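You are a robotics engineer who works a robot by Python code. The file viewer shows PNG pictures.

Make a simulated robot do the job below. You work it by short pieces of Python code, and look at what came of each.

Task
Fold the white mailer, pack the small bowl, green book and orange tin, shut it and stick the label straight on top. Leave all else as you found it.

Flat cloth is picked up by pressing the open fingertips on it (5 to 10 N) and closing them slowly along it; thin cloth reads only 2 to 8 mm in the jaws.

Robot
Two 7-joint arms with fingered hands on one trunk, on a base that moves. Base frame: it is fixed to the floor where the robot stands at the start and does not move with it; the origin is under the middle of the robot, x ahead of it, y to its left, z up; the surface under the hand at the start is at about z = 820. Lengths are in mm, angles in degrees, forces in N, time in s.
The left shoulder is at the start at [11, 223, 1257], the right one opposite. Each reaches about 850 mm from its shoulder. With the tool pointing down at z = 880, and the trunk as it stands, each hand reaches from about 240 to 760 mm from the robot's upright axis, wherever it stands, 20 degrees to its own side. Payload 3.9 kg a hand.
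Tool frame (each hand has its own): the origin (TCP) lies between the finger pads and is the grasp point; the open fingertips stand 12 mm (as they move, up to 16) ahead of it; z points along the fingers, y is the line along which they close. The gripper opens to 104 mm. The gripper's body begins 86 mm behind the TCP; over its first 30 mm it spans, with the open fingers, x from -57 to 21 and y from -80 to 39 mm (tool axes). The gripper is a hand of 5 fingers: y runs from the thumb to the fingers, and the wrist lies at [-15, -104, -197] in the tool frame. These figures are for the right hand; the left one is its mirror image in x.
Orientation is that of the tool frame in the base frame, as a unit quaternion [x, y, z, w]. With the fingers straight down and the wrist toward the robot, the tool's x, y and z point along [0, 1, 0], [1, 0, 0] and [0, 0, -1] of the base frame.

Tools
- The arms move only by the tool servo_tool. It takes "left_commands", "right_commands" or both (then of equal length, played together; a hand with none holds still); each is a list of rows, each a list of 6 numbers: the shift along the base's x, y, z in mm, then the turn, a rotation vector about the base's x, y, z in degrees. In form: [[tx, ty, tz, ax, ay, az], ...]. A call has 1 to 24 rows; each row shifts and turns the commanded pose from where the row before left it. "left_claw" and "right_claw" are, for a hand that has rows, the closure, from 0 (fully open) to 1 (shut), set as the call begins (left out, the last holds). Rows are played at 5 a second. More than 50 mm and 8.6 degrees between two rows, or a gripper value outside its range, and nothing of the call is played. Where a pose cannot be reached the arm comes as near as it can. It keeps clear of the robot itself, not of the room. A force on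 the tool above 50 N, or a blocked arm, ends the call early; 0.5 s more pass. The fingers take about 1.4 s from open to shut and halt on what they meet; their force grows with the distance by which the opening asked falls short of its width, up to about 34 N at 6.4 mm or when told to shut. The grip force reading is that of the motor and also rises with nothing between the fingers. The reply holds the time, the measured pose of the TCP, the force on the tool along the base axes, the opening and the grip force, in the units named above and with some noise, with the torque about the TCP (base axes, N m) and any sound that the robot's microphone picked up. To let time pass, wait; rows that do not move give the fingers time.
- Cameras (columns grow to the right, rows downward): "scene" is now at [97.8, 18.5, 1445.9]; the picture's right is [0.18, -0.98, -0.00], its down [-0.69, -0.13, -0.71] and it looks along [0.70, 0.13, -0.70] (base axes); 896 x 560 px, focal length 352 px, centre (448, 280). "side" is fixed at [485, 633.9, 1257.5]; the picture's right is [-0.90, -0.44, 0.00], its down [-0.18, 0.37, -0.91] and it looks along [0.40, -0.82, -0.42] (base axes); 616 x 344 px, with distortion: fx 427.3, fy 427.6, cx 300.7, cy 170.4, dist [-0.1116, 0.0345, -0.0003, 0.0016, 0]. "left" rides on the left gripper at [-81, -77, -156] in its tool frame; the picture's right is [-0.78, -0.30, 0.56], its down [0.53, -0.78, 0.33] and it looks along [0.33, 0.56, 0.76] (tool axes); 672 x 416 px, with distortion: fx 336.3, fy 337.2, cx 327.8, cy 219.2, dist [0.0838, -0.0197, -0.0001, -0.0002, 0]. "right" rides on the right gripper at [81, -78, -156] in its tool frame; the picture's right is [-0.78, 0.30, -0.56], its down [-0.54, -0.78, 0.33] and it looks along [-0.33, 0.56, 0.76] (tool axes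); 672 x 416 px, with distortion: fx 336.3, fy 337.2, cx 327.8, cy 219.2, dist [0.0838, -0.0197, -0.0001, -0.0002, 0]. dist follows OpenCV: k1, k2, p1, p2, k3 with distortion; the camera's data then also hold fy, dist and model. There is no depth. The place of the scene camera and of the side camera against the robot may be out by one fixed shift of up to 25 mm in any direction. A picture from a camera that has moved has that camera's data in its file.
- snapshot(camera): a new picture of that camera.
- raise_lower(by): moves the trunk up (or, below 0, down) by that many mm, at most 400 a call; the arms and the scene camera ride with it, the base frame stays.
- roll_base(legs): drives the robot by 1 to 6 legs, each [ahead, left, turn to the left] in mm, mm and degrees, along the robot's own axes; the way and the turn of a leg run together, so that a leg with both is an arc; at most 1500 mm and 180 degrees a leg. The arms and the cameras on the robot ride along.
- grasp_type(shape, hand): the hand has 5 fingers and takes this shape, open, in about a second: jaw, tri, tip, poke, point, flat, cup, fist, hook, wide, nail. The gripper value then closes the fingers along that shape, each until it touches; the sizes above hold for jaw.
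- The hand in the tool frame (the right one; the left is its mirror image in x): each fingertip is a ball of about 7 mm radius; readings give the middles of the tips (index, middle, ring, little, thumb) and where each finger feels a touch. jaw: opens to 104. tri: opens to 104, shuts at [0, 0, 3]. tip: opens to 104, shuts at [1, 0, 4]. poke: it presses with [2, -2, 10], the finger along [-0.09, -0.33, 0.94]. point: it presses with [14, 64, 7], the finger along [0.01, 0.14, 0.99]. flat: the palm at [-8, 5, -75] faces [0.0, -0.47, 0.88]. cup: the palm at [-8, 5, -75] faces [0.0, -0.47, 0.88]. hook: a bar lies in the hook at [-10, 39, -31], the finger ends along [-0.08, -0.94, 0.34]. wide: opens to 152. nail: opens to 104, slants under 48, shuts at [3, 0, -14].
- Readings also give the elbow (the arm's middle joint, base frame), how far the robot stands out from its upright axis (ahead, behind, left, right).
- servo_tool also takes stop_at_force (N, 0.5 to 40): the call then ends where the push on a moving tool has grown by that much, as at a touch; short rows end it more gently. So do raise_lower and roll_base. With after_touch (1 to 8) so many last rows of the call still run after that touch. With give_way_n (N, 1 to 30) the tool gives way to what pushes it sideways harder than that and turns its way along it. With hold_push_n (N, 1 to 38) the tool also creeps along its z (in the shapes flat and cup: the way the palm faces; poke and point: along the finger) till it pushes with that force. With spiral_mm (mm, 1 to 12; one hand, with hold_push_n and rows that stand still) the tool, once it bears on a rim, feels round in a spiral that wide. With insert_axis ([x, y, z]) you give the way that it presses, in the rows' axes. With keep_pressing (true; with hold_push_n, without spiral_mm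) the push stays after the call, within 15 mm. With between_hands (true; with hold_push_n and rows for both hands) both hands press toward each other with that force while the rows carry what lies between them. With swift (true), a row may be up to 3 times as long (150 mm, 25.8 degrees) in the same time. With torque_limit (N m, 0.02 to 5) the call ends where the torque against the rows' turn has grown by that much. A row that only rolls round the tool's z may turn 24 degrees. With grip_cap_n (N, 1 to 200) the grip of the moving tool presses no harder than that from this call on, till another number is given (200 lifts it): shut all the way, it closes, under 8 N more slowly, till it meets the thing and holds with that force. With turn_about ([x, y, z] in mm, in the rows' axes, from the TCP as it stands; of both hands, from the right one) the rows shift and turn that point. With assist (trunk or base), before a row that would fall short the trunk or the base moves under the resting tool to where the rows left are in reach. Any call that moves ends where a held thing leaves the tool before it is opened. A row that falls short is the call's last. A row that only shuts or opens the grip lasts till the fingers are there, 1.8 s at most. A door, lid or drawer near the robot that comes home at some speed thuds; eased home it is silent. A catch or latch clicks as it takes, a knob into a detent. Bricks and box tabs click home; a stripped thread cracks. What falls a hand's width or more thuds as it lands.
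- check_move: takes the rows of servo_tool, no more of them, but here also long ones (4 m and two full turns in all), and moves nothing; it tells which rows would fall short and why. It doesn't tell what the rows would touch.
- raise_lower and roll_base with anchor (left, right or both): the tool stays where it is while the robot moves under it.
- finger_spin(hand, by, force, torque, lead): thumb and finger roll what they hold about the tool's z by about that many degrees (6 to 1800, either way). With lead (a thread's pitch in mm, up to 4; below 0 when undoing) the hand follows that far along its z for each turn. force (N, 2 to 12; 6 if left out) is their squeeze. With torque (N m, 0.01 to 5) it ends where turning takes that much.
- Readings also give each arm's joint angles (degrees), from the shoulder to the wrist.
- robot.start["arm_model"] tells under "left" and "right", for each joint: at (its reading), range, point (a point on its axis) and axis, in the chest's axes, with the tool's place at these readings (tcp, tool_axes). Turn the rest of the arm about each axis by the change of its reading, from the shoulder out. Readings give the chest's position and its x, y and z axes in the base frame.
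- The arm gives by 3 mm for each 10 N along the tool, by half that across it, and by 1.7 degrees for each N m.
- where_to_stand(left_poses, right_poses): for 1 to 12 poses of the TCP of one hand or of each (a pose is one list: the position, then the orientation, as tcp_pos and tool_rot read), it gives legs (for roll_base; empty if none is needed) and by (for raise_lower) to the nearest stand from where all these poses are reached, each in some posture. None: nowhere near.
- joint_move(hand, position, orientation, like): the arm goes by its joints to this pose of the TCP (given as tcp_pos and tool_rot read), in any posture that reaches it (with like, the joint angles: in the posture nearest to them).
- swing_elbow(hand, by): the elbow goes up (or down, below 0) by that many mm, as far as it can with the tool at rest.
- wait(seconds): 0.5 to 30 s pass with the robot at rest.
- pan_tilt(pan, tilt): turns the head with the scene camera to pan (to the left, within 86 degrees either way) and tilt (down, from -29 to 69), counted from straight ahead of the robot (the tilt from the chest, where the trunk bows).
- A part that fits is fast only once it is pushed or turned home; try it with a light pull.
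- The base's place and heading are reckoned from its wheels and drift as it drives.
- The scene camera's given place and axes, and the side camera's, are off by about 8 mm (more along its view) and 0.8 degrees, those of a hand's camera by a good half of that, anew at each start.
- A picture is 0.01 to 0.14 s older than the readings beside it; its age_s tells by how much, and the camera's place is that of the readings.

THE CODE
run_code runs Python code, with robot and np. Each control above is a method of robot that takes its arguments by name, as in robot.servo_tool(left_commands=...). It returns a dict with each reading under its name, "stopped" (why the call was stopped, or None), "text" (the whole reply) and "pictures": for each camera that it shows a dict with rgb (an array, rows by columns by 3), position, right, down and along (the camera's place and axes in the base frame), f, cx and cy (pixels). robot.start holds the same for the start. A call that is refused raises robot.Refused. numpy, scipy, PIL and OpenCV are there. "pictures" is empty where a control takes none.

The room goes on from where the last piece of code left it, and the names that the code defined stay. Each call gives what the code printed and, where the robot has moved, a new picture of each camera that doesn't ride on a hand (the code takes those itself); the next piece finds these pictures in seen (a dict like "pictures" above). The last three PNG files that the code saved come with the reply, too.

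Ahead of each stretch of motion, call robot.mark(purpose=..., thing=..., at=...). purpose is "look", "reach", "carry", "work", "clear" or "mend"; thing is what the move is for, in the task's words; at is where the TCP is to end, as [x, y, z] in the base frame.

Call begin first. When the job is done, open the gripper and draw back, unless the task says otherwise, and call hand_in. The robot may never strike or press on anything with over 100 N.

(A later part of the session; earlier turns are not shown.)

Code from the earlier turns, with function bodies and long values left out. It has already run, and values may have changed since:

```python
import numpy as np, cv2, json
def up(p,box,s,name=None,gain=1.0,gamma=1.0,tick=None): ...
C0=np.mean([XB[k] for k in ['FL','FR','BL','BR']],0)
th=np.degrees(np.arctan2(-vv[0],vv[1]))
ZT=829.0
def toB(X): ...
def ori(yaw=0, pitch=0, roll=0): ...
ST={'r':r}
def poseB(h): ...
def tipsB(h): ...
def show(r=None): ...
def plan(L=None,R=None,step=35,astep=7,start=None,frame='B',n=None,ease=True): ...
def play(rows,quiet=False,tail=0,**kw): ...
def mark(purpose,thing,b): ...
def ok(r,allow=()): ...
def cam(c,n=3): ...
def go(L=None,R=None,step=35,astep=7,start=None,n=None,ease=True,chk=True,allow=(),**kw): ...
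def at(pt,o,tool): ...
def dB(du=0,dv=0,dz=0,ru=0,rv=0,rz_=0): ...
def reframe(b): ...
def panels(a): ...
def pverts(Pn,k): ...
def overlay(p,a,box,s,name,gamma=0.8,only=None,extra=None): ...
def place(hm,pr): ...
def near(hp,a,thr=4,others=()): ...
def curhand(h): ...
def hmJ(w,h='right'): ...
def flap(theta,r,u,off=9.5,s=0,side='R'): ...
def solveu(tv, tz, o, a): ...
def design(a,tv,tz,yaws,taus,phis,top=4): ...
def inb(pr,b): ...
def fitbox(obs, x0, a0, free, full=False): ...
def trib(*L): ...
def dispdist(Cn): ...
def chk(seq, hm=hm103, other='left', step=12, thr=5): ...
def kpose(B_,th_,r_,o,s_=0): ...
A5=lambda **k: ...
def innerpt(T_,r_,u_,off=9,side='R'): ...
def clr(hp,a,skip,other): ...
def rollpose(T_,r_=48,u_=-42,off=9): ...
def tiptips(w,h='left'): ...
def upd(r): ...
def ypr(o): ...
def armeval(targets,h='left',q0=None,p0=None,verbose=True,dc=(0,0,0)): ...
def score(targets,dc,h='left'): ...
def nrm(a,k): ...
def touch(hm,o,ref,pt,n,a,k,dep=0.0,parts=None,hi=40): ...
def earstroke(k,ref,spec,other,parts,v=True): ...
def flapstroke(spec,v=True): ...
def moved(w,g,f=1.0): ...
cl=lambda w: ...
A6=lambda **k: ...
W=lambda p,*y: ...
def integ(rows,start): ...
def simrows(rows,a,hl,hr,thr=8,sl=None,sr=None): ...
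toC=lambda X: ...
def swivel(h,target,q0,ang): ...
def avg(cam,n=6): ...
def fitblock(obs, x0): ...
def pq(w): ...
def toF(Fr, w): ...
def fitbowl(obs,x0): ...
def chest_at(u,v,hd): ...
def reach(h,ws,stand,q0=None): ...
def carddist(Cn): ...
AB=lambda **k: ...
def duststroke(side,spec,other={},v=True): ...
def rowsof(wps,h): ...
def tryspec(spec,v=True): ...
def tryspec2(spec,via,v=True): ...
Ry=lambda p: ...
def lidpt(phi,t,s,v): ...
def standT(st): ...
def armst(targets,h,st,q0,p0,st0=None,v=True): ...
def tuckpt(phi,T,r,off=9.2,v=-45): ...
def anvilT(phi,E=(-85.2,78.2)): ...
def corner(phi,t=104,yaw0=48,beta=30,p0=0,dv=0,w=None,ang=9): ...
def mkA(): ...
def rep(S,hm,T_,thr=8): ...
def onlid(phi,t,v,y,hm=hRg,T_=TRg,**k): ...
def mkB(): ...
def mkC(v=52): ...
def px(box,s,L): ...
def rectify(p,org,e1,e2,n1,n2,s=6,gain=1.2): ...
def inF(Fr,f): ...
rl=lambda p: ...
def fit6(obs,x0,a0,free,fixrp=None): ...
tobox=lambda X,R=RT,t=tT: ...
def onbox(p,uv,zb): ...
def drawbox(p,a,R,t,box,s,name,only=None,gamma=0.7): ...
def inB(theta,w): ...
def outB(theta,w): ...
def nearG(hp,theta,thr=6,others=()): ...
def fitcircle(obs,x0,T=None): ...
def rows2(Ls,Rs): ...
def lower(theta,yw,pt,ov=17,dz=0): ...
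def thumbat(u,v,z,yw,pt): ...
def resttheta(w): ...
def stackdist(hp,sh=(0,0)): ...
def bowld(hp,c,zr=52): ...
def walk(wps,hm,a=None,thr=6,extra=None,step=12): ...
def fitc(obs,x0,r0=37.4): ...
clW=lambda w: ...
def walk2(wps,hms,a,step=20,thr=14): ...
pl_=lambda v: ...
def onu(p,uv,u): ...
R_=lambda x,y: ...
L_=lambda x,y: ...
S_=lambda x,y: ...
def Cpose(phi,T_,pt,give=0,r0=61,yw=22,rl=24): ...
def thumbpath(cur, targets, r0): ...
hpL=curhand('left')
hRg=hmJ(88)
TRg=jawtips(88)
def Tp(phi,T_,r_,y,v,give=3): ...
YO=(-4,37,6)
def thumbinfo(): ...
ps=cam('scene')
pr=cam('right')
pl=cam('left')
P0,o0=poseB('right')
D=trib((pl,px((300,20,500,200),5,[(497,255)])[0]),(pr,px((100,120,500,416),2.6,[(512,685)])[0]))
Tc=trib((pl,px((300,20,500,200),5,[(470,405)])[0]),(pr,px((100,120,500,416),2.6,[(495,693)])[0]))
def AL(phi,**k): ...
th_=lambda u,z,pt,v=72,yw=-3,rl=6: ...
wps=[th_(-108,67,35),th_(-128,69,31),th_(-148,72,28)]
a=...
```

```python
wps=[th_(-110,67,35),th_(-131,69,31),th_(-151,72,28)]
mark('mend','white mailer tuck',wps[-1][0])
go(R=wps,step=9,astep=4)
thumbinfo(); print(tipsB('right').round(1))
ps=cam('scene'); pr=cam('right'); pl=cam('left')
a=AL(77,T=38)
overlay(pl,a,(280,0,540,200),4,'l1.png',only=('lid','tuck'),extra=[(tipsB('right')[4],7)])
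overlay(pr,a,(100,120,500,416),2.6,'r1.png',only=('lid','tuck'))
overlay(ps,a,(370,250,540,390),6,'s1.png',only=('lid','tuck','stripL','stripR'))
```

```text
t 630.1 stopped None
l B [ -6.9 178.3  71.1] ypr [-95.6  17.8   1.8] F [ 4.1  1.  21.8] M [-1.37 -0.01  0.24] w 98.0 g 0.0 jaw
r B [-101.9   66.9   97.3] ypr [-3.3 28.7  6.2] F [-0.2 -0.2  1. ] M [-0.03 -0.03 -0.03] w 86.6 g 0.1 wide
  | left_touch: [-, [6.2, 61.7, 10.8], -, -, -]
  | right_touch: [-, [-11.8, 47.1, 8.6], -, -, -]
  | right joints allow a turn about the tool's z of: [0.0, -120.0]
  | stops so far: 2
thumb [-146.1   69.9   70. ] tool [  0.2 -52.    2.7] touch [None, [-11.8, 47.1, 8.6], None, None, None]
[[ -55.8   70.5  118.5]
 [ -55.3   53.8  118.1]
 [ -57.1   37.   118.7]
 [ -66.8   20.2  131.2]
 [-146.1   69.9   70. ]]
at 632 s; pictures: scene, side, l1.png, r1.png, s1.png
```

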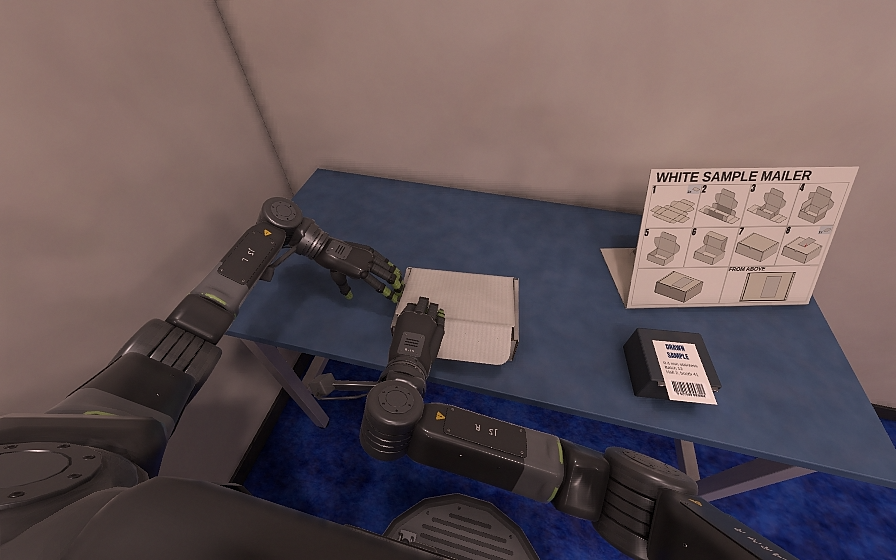

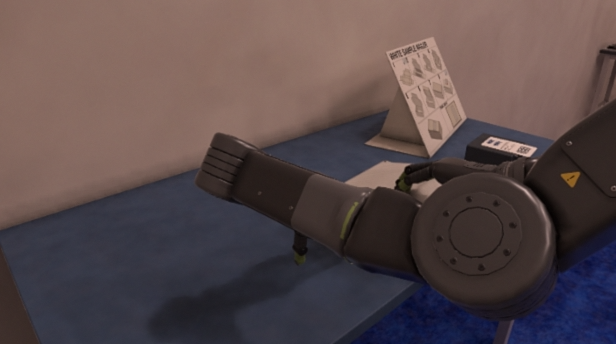

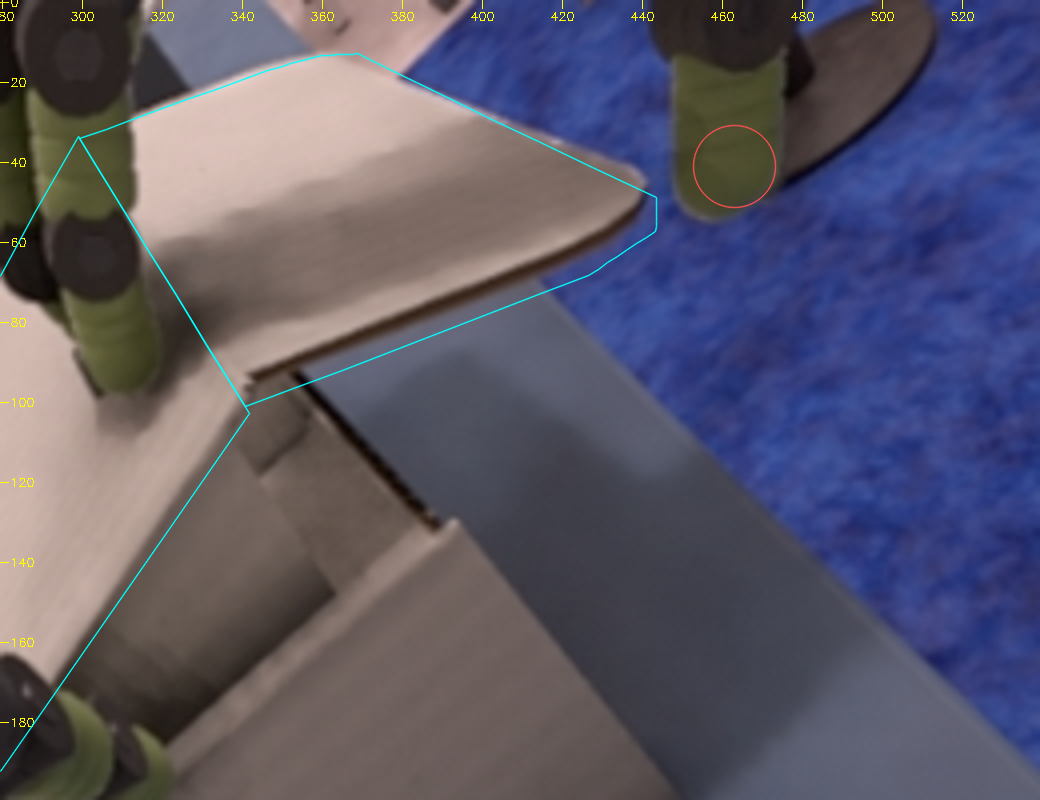

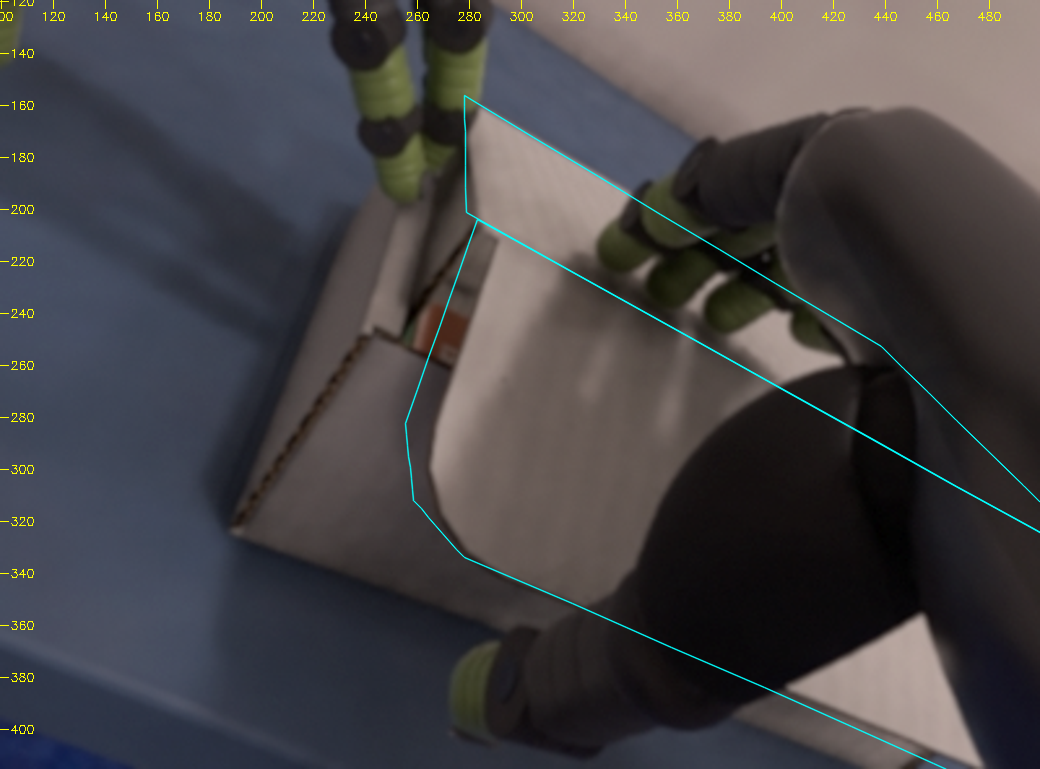

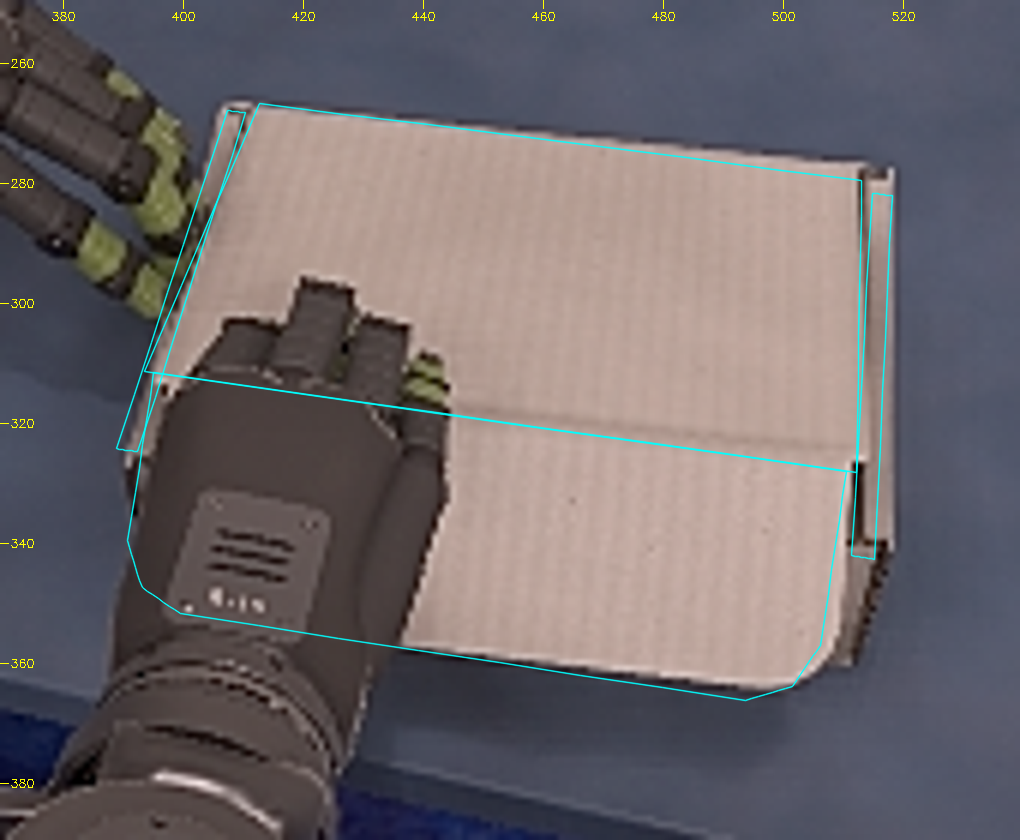

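```python
obs=[(pr,(100,120,500,416),2.6,[('lid',150,110,478,229),('outL',78,78.5,366,334),('outL',0,78.5,231,530),('tuck',52,105,430,467),('tuck',65,98,441,520),('tuck',71,85,470,556),('front',77,-118,378,330)]),
(pl,(280,0,540,200),4,[('lid',150,110,247,390),('tuck',71,85,646,180),('tuck',65,98,641,200),('outL',78,78.5,455,520),('front',77,-118,437,527)]),
(ps,(370,250,540,390),6,[('lid',150,110,153,377),('lid',150,-110,867,459),('lid',0,110,252,102),('lid',0,-110,863,163),('tuck',71,-85,757,686),('outL',78,-78.5,222,103),('outR',78,78.5,893,168),('outR',78,-78.5,892,550),('outR',0,-78.5,853,664),('outL',78,78.5,126,459)])]
z_,a1=fitbox(obs,[3,0,1.5],AL(77,T=38,F=90),['B','L','T','F'])
reframe(z_[:3]); F10=(C0[0],C0[1],ZT,th)
Pn=panels(a1); print('phi',a1['B']+a1['L']-90,pverts(Pn,'lid')[[0,1]].round(1),pverts(Pn,'tuck')[3].round(1),pverts(Pn,'front')[1].round(1))
show(); print(tipsB('right').round(1),tipsB('left').round(1))
overlay(pl,a1,(330,60,470,220),6,'l1.png',only=('lid','tuck','front','outL','stripL'))
overlay(pr,a1,(170,150,330,350),5,'r1.png',only=('lid','tuck','front','outL','stripL'))
```

```text
pose [ 4.5 -1.6  2. ] {'B': 89.9, 'L': 77.1, 'T': 37.7, 'F': 90.9} rms 2.59 max 9.6
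phi 77.00069231360422 [[  77.2 -110.    79. ]
 [ -69.  -110.   112.7]] [-133.5  -85.    83.1] [-75.3 118.   78. ]
t 630.1 stopped None
l B [ -5.  180.2  71.1] ypr [-97.7  17.8   1.8] F [ 4.1  0.8 21.8] M [-1.37  0.04  0.24] w 98.0 g 0.0 jaw
r B [-103.9   72.2   97.3] ypr [-5.3 28.7  6.2] F [-0.2 -0.1  1. ] M [-0.03 -0.03 -0.03] w 86.6 g 0.1 wide
  | left_touch: [-, [6.2, 61.7, 10.8], -, -, -]
  | right_touch: [-, [-11.8, 47.1, 8.6], -, -, -]
  | right joints allow a turn about the tool's z of: [0.0, -120.0]
  | stops so far: 2
[[ -57.7   74.2  118.5]
 [ -57.8   57.5  118.1]
 [ -60.2   40.8  118.7]
 [ -70.5   24.4  131.2]
 [-148.    76.8   70. ]] [[-17.5 124.1  86.3]
 [ -1.6 120.6  86. ]
 [ 14.9 119.5  88.8]
 [ 30.  126.9 108.2]
 [  2.1 235.4  51.8]]
at 632 s; pictures: l1.png, r1.png
```

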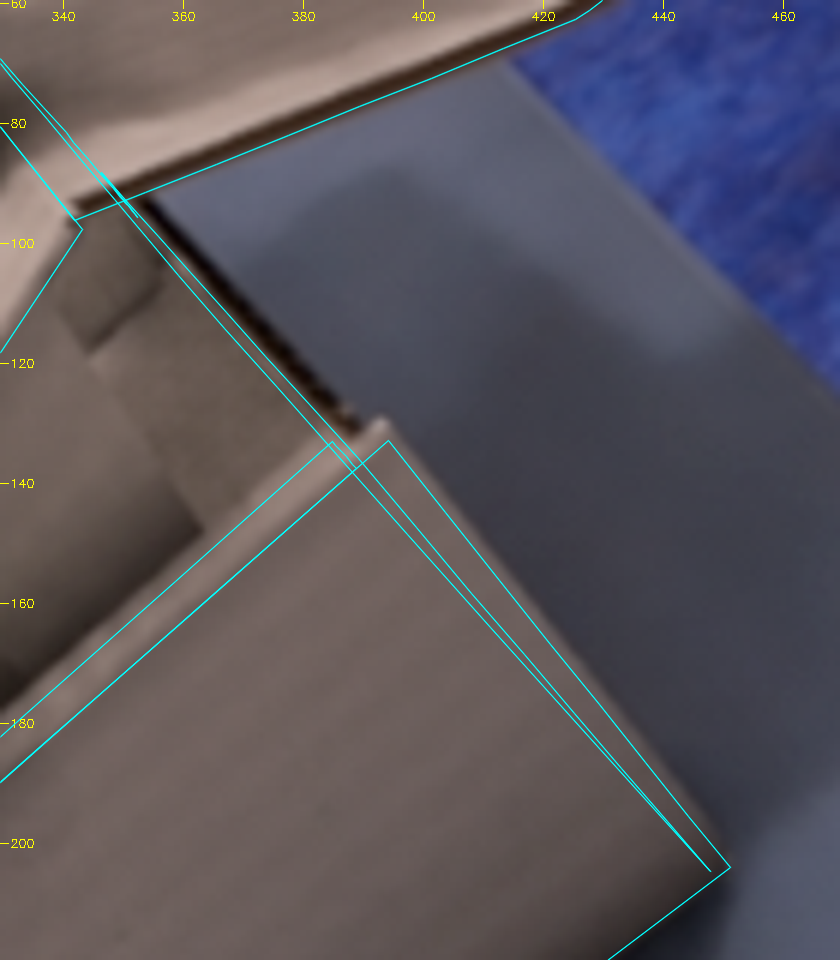

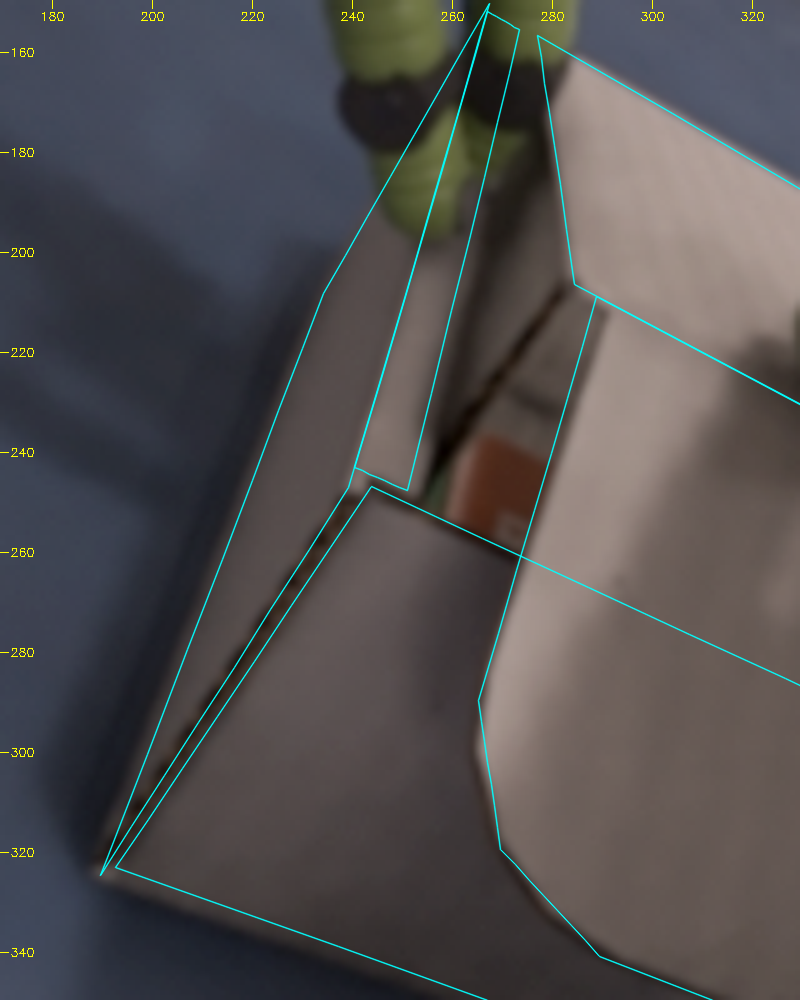

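```python
HG=np.array([78.,0,79.])
def AL(phi,**k): return AB(**dict(dict(B=89.3,F=90.5,L=phi+0.7,dL=90,dR=90),**k))
def tipstate(u,z):
    d=np.hypot(u-HG[0],z-HG[2]); T_=np.degrees(np.arccos((d*d-150**2-71**2)/(2*150*71))); return np.degrees(np.arctan2(HG[0]-u,z-HG[2]))-np.degrees(np.arcsin(71*np.sin(np.radians(T_))/d)),T_
hpL=curhand('left')
th_=lambda u,z,pt,v=71,yw=-4,rl=4:at([u,v,z],ori(yw,pt,rl),TRg[4])
L_=[(-136,71,30,(-133.5,83)),(-114,76,32,(-115,86)),(-93,82,31,(-95,91)),(-78,86,28,(-81,95))]
wps=[th_(*l[:3]) for l in L_]
for w,l in zip(wps,L_):
    ph,T_=tipstate(*l[3]); print(w[0].round(),'phi %.0f T %.0f'%(ph,T_),near(place(hRg,w),AL(ph,T=T_),thr=6,others=[hpL]))
mark('work','white mailer tuck',wps[-1][0])
go(R=wps,step=7,astep=4)
thumbinfo(); print(tipsB('right').round(1))
ps=cam('scene'); pr=cam('right'); pl=cam('left')
ph,T_=tipstate(-81,95); a=AL(ph,T=T_)
overlay(pl,a,(260,0,460,160),5,'l1.png',only=('lid','tuck','front'),extra=[(tipsB('right')[4],7)])
overlay(pr,a,(100,120,500,416),2.6,'r1.png',only=('lid','tuck','front'))
overlay(ps,a,(370,250,540,390),6,'s1.png',only=('lid','tuck','stripL','stripR'))
```

```text
[-93.  68.  99.] phi 78 T 36 lid:{mD: 5} tuck:{tD: 0}
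[-72.  68. 105.] phi 69 T 63 lid:{iD: 1, mD: 0, rD: 1} tuck:{tD: -3}
[-50.  68. 110.] phi 62 T 83 lid:{iD: 1, mD: 1, rD: 2} tuck:{tD: -5}
[-34.  68. 112.] phi 58 T 95 front:{tD: -1} lid:{iD: 3, mD: 2, rD: 3} tuck:{tP: 5, tD: -6}
t 635.4 stopped None
l B [ -5.  179.9  71.9] ypr [-97.4  17.8   1.8] F [ 4.5 -0.4 22.5] M [-1.37  0.06  0.28] w 98.1 g 0.0 jaw
r B [-33.6  71.  118.4] ypr [-3.5 29.2  3.6] F [-5.3 -0.6  6.2] M [-0.28 -0.54  0.05] w 90.3 g 17.4 wide
  | left_touch: [-, [8.6, 62.0, 12.3], -, -, -]
  | right_touch: [[5.6, 45.3, 6.2], [-9.6, 46.8, 6.2], [-27.8, 47.2, 1.7], [-45.8, 28.0, -47.1], [1.2, -42.2, -18.3]]
  | right joints allow a turn about the tool's z of: [10.0, -100.0]
  | stops so far: 2
thumb [-76.6  74.   89.9] tool [  0.2 -51.6   3.8] touch [[5.6, 45.3, 6.2], [-9.6, 46.8, 6.2], [-27.8, 47.2, 1.7], [-45.8, 28.0, -47.1], [1.2, -42.2, -18.3]]
[[ 12.4  74.3 139.8]
 [ 13.3  57.3 139.7]
 [ 11.1  41.5 142.3]
 [  0.8  25.6 153.1]
 [-76.6  74.   89.9]]
at 636 s; pictures: scene, side, l1.png, r1.png, s1.png
```

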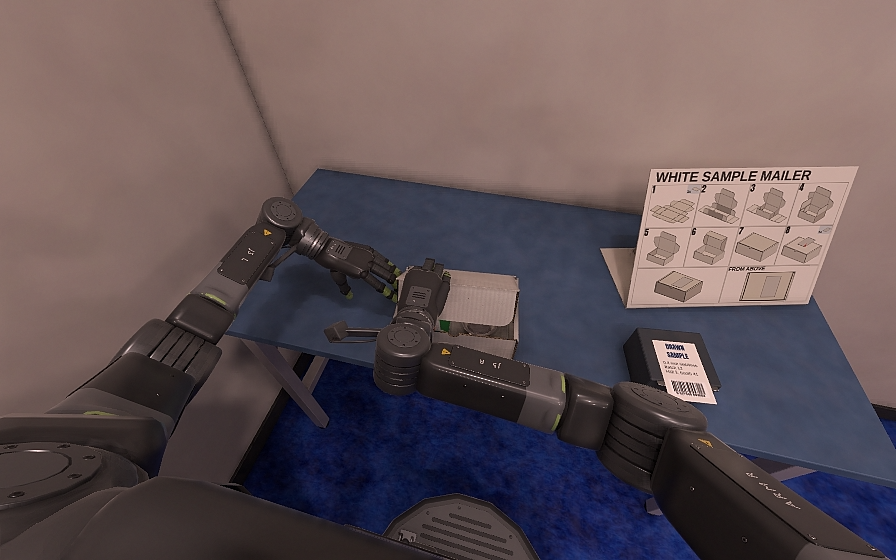

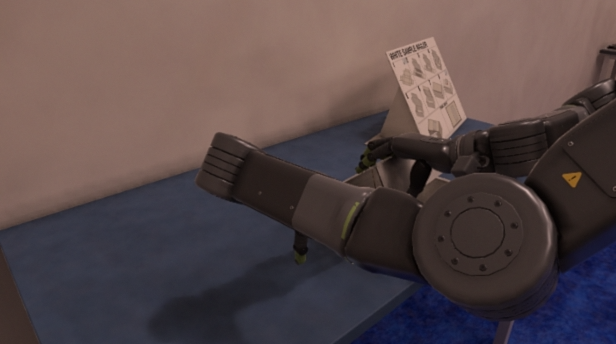

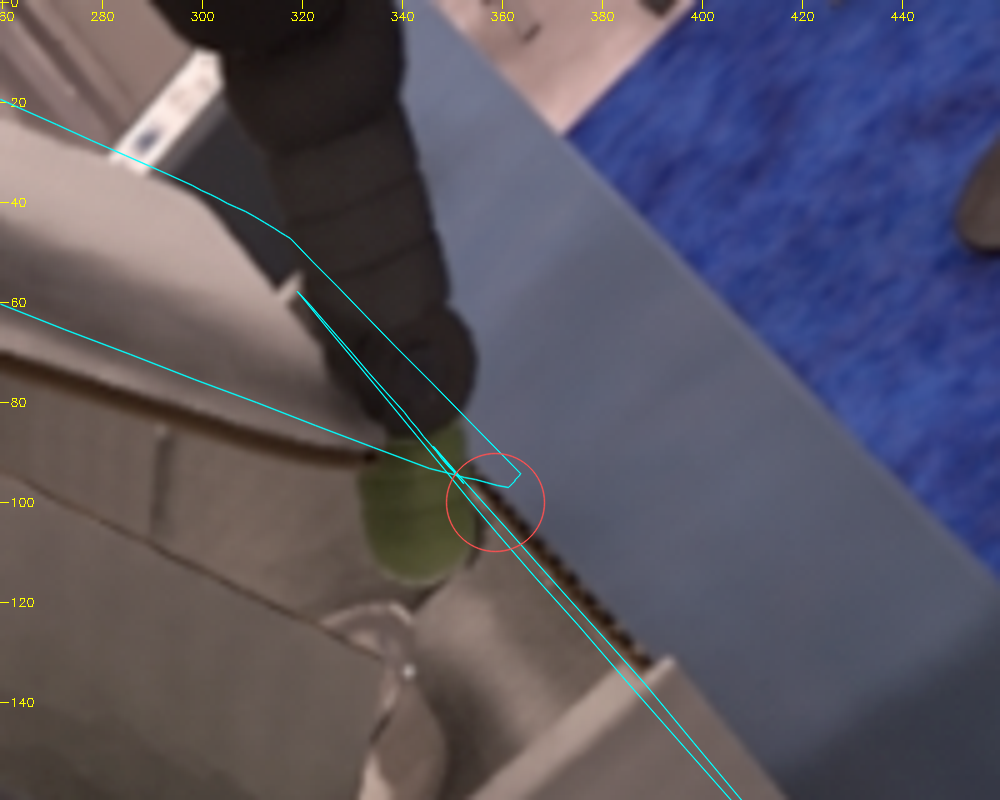

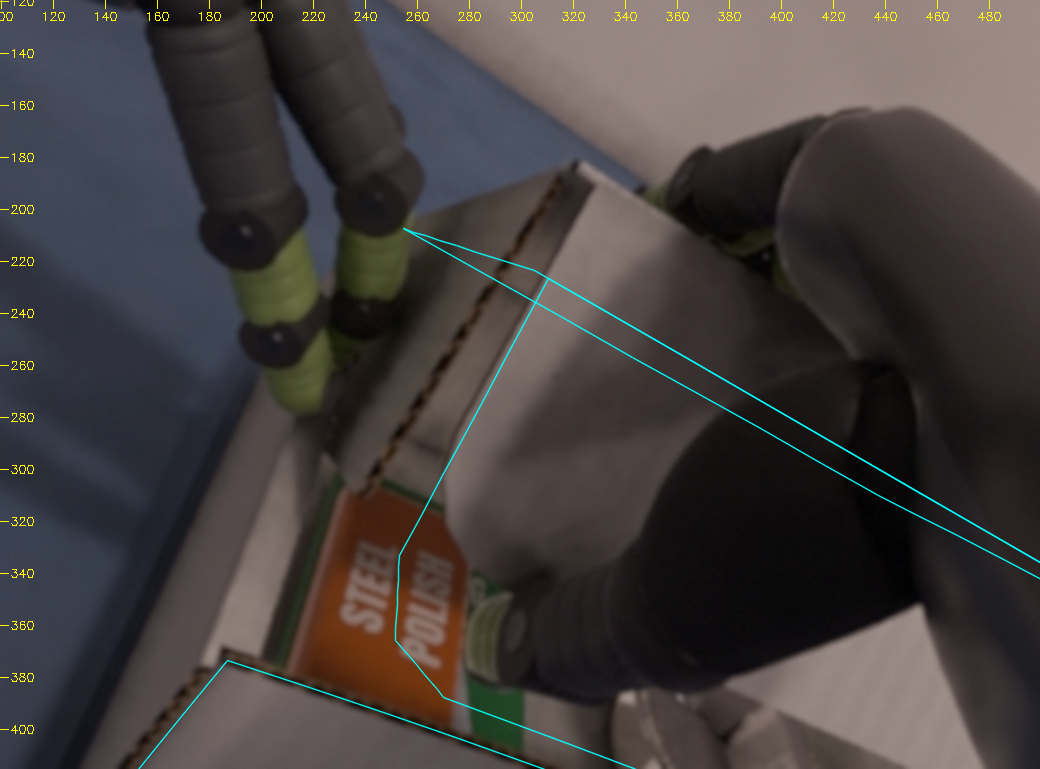

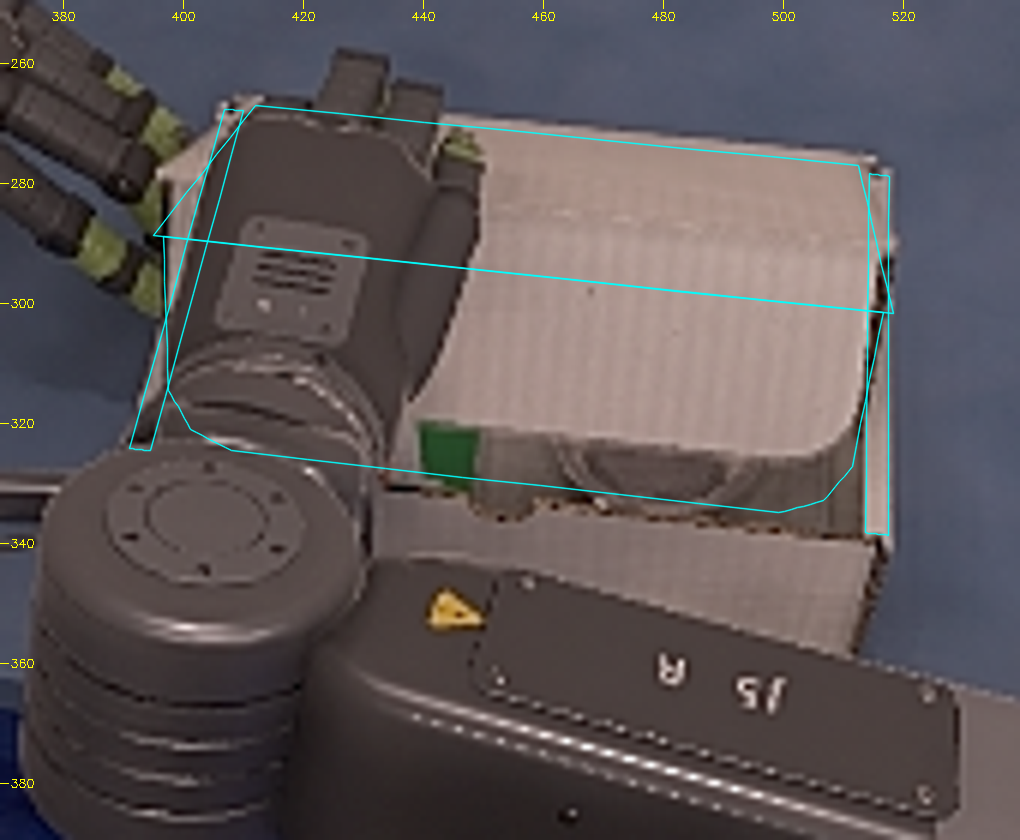

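```python
r=robot.snapshot(camera='left'); print(r['text'])
if 'right_fingertips' in r: upd(r); show(); print(tipsB('right').round(1))
ps=cam('scene'); pr=cam('right'); pl=cam('left'); pd=cam('side')
up(pl,(120,0,460,220),3,'l1.png',gamma=0.7)
up(pr,(100,120,500,416),2.6,'r1.png',gamma=0.6)
up(pd,(320,110,480,230),6,'s1.png',gamma=0.6)
```

```text
taken
at 636 s; pictures: l1.png, r1.png, s1.png
```

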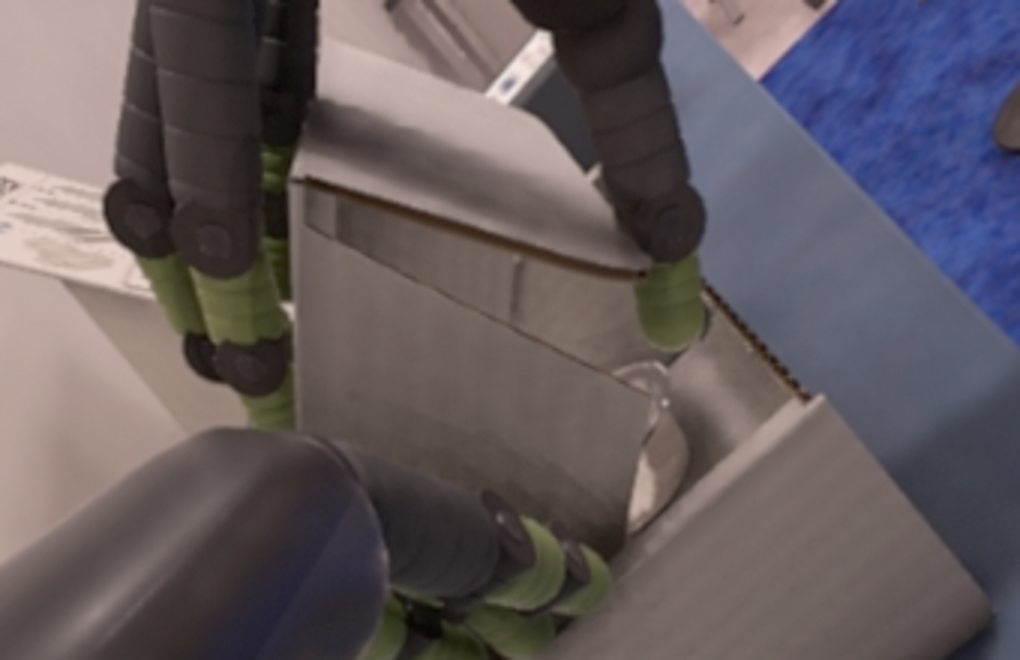

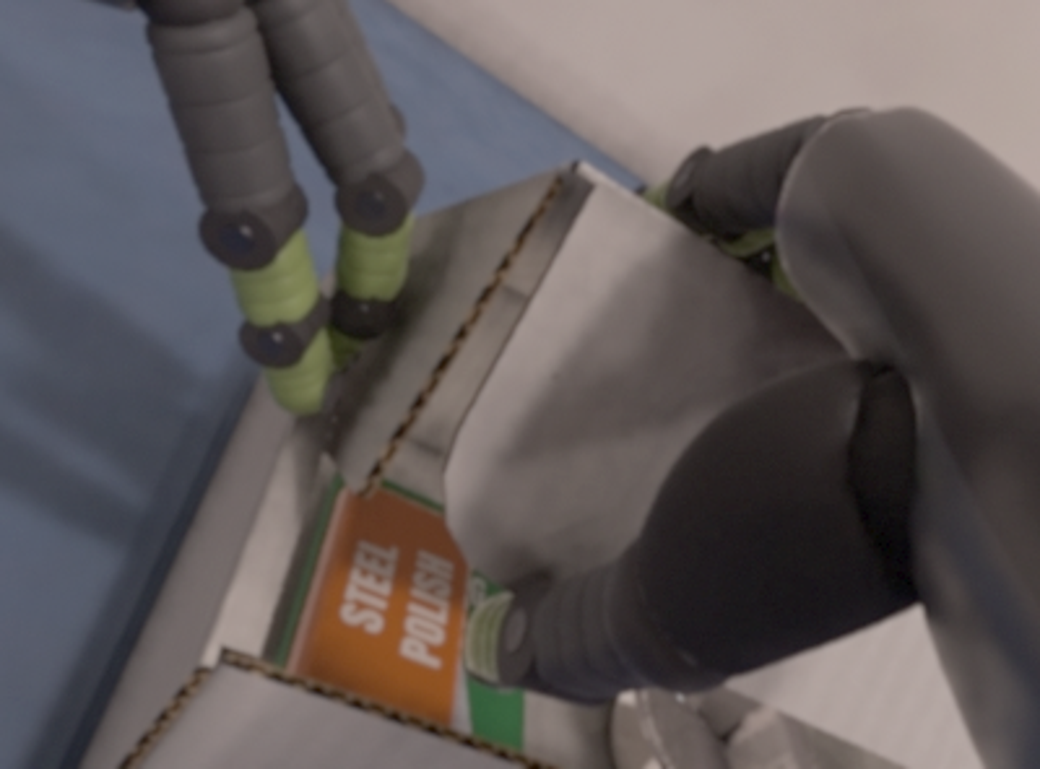

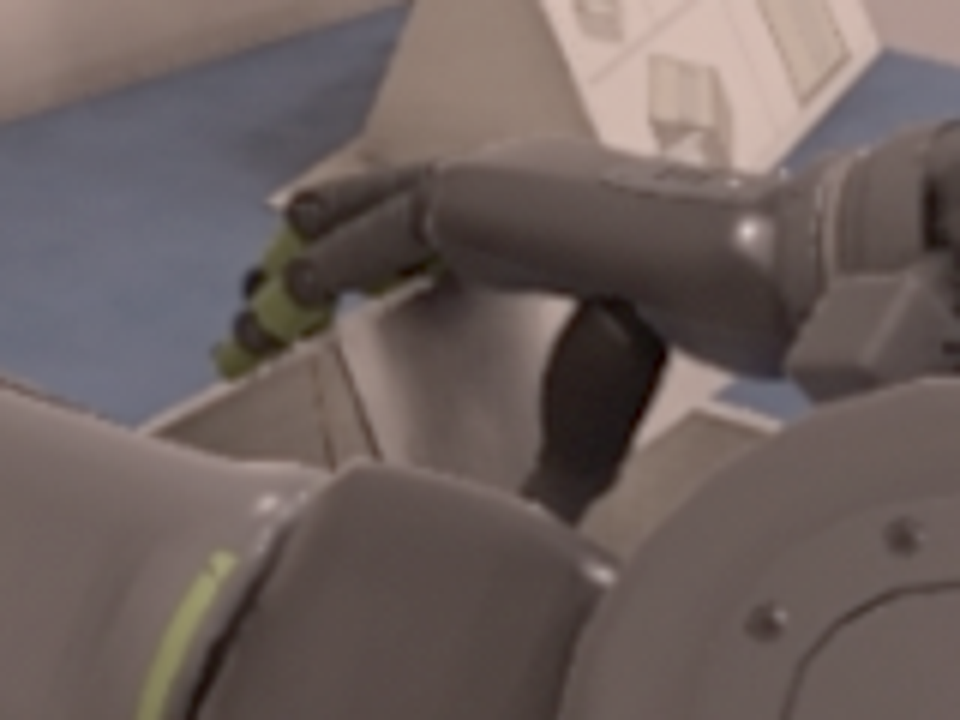

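```python
c=robot.check_move(right_commands=[[0.]*6]); print(c['text']); print([k for k in c if k not in('text','pictures')])
import re,ast
ft=np.array(ast.literal_eval(re.search(r'(\[\[.*\]\])',c['text'].split('fingertips')[1]).group(1))); print(toB(ft).round(1))
obs=[(pr,(100,120,500,416),2.6,[('lid',150,110,578,161),('outL',78,78.5,205,668),('tuck',52,105,447,465),('tuck',65,98,447,520),('tuck',71,85,468,567),('front',77,-118,222,652),('dL',68,-119,366,490)]),
(pl,(120,0,460,220),3,[('lid',150,110,290,180),('tuck',65,98,645,274),('tuck',71,-85,538,118),('outL',78,78.5,820,397),('outL',0,78.5,995,615),('front',77,-118,805,400),('dL',68,-119,650,395)]),
(ps,(370,250,540,390),6,[('lid',150,110,157,173),('lid',150,-110,897,243),('lid',0,110,255,95),('lid',0,-110,868,157),('tuck',71,-85,795,454),('outL',78,-78.5,222,103),('outR',78,78.5,893,168),('outR',78,-78.5,892,550),('front',77,118,872,541)])]
z_,a1=fitbox(obs,[0,0,0],AL(50,T=100),['B','L','T','F','dL'])
Pn=panels(a1); print('phi',a1['B']+a1['L']-90,pverts(Pn,'lid')[[0,1]].round(1),'tip',pverts(Pn,'tuck')[3].round(1),'front',pverts(Pn,'front')[1].round(1))
```

```text
every row is in reach
right fingertips at the last pose, as now bent (base frame): [[681.0, 24.0, 953.0], [677.0, 7.0, 953.0], [671.0, -8.0, 955.0], [657.0, -21.0, 967.0], [602.0, 44.0, 908.0]]
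['stopped', 'every row is in reach', 'right fingertips at the last pose, as now bent (base frame)']
[[ 14.2  71.9 132.8]
 [ 14.5  54.4 132.8]
 [ 12.4  38.4 134.8]
 [  2.1  22.4 146.8]
 [-67.3  71.7  87.8]]
pose [-0.9  1.  -0.2] {'B': 86.0, 'L': 54.9, 'T': 99.4, 'F': 91.5, 'dL': 91.5} rms 2.7 max 10.4
phi 50.94461898837733 [[  82.4 -110.    78.8]
 [ -34.  -110.   173.3]] tip [-69.2 -85.  111.6] front [-74.4 118.   78. ]
at 636 s; pictures: scene, side
```

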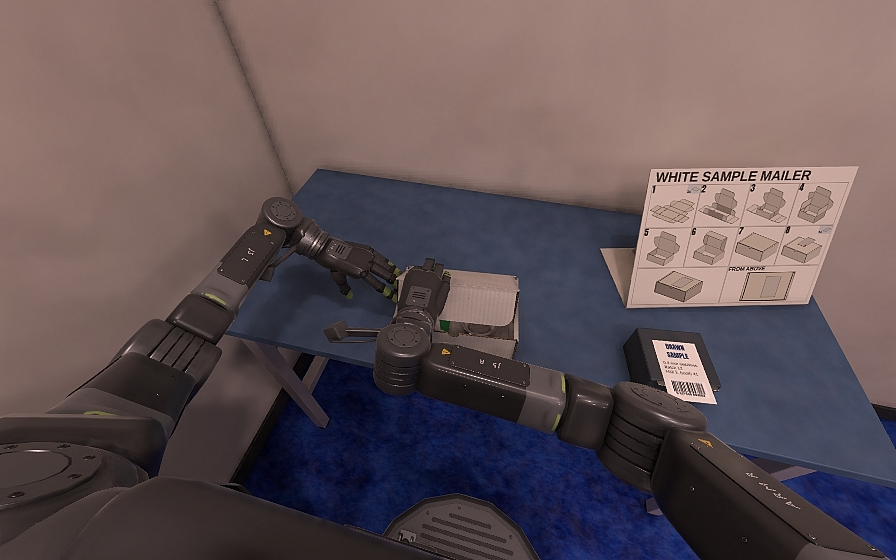

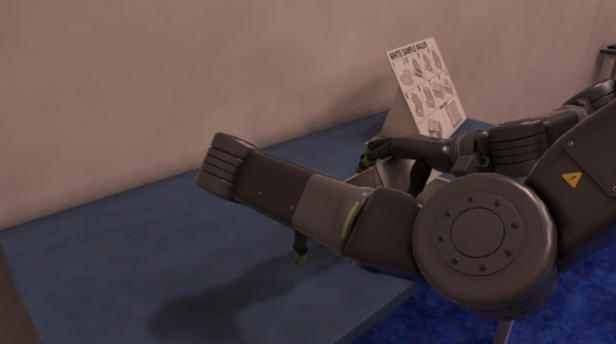

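```python
r=upd(robot.wait(seconds=0.5)); show(); print(np.round(r['right_fingertips'],1)); print(tipsB('right').round(1))
```

```text
t 636.1 stopped None
l B [ -3.7 180.2  72. ] ypr [-97.4  17.8   1.8] F [ 5.3  0.1 22.7] M [-1.38  0.06  0.32] w 97.6 g 0.0 jaw
r B [-32.6  70.4 117.8] ypr [-4.  29.4  3.9] F [-3.7  0.3  5.1] M [-0.04 -0.34 -0.05] w 88.3 g 4.5 wide
  | left_mean force: [4.8, -1.29, 22.28]
  | left_touch: [-, [7.4, 62.0, 11.1], -, -, -]
  | right_mean force: [-2.43, 0.67, 6.52]
  | right_touch: [[6.2, 43.9, 6.6], [-10.9, 46.1, 6.7], [-27.7, 44.8, 2.4], -, [1.3, -42.1, -13.8]]
  | stops so far: 2
[[  6.3  49.4   3.6]
 [-11.2  51.4   4.3]
 [-26.5  51.1  -0.3]
 [-43.3  47.7 -13.5]
 [ -0.8 -48.3   3.1]]
[[ 12.4  73.8 139.3]
 [ 13.8  56.2 138.6]
 [ 10.7  40.8 141.5]
 [  0.7  23.8 150.3]
 [-73.1  72.6  91.4]]
at 636 s; pictures: scene, side
```

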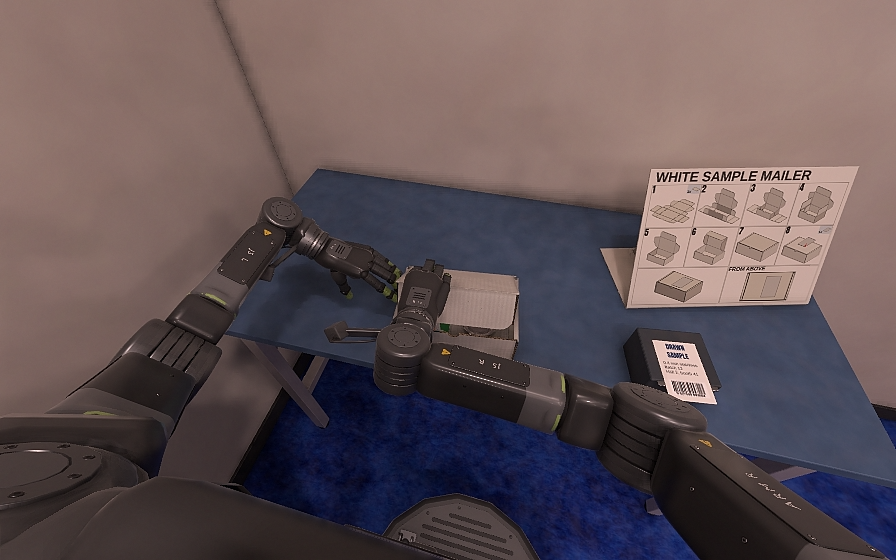

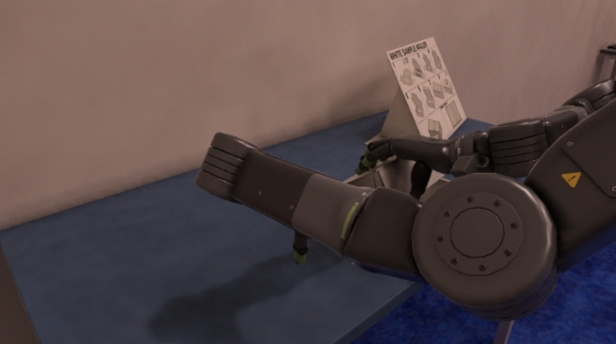

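```python
HG=np.array([81.5,0,79.])
def AL(phi,**k): return AB(**dict(dict(B=86.7,F=91,L=phi+3.3,dL=90,dR=90),**k))
Tt=np.array([0,-50.,2.8]); P0,o0=poseB('right'); print(P0+o0@Tt)
th_=lambda u,z,pt,v=72,yw=-4,rl=3:at([u,v,z],ori(yw,pt,rl),Tt)
wps=[th_(-73,89.5,25),th_(-72.5,88.5,20),th_(-73,88.5,13)]
for w,(ph,T_) in zip(wps,[(55,101),(60,104),(68,106)]): print(w[0].round(),near(place(hRg,w),AL(ph,T=T_),thr=6,others=[hpL]))
mark('work','white mailer tuck',wps[-1][0])
go(R=wps,step=4,astep=2)
thumbinfo(); print(tipsB('right').round(1))
ps=cam('scene'); pr=cam('right'); pl=cam('left')
a=AL(68,T=106)
overlay(pl,a,(230,0,460,190),4.5,'l1.png',only=('lid','tuck','front'),extra=[(tipsB('right')[4],7)])
up(pr,(100,120,500,416),2.6,'r1.png',gamma=0.7)
overlay(ps,a,(370,250,540,390),6,'s1.png',only=('lid','stripL','stripR'))
```

```text
[-74.68174482  73.52030444  90.85777721]
[-29.  69. 113.] front:{tD: 3} lid:{iD: -1, mD: -2, rD: -1, lD: 6} tuck:{tD: 0}
[-27.  69. 108.] front:{tD: 2} lid:{iD: 0, mD: -1, rD: 1} tuck:{tD: -2}
[-25.  68. 102.] front:{tD: 2} lid:{iD: 1, mD: -1, rD: 1} tuck:{tD: 3}
t 639.2 stopped None
l B [ -4.4 180.3  71.7] ypr [-97.6  17.6   1.7] F [ 4.2  1.  21.3] M [-1.36  0.08  0.28] w 97.9 g 0.0 jaw
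r B [-23.8  68.8  99.5] ypr [-3.8 12.6  3.1] F [-1.7  0.3  6.3] M [-0.03 -0.31  0.03] w 87.4 g 2.2 wide
  | left_touch: [-, [7.0, 63.0, 11.5], -, -, -]
  | right_touch: [[5.8, 45.3, 8.9], [-14.3, 50.0, 10.6], -, -, [1.6, -47.5, 7.2]]
  | right joints allow a turn about the tool's z of: [20.0, -80.0]
  | stops so far: 2
thumb [-70.2  71.9  85.7] tool [ -0.1 -48.4   3.3] touch [[5.8, 45.3, 8.9], [-14.3, 50.0, 10.6], None, None, [1.6, -47.5, 7.2]]
[[ 24.7  71.6 105.6]
 [ 25.   54.4 105.6]
 [ 23.7  39.  107.5]
 [ 24.4  21.4 127.9]
 [-70.2  71.9  85.7]]
at 639 s; pictures: scene, side, l1.png, r1.png, s1.png
```

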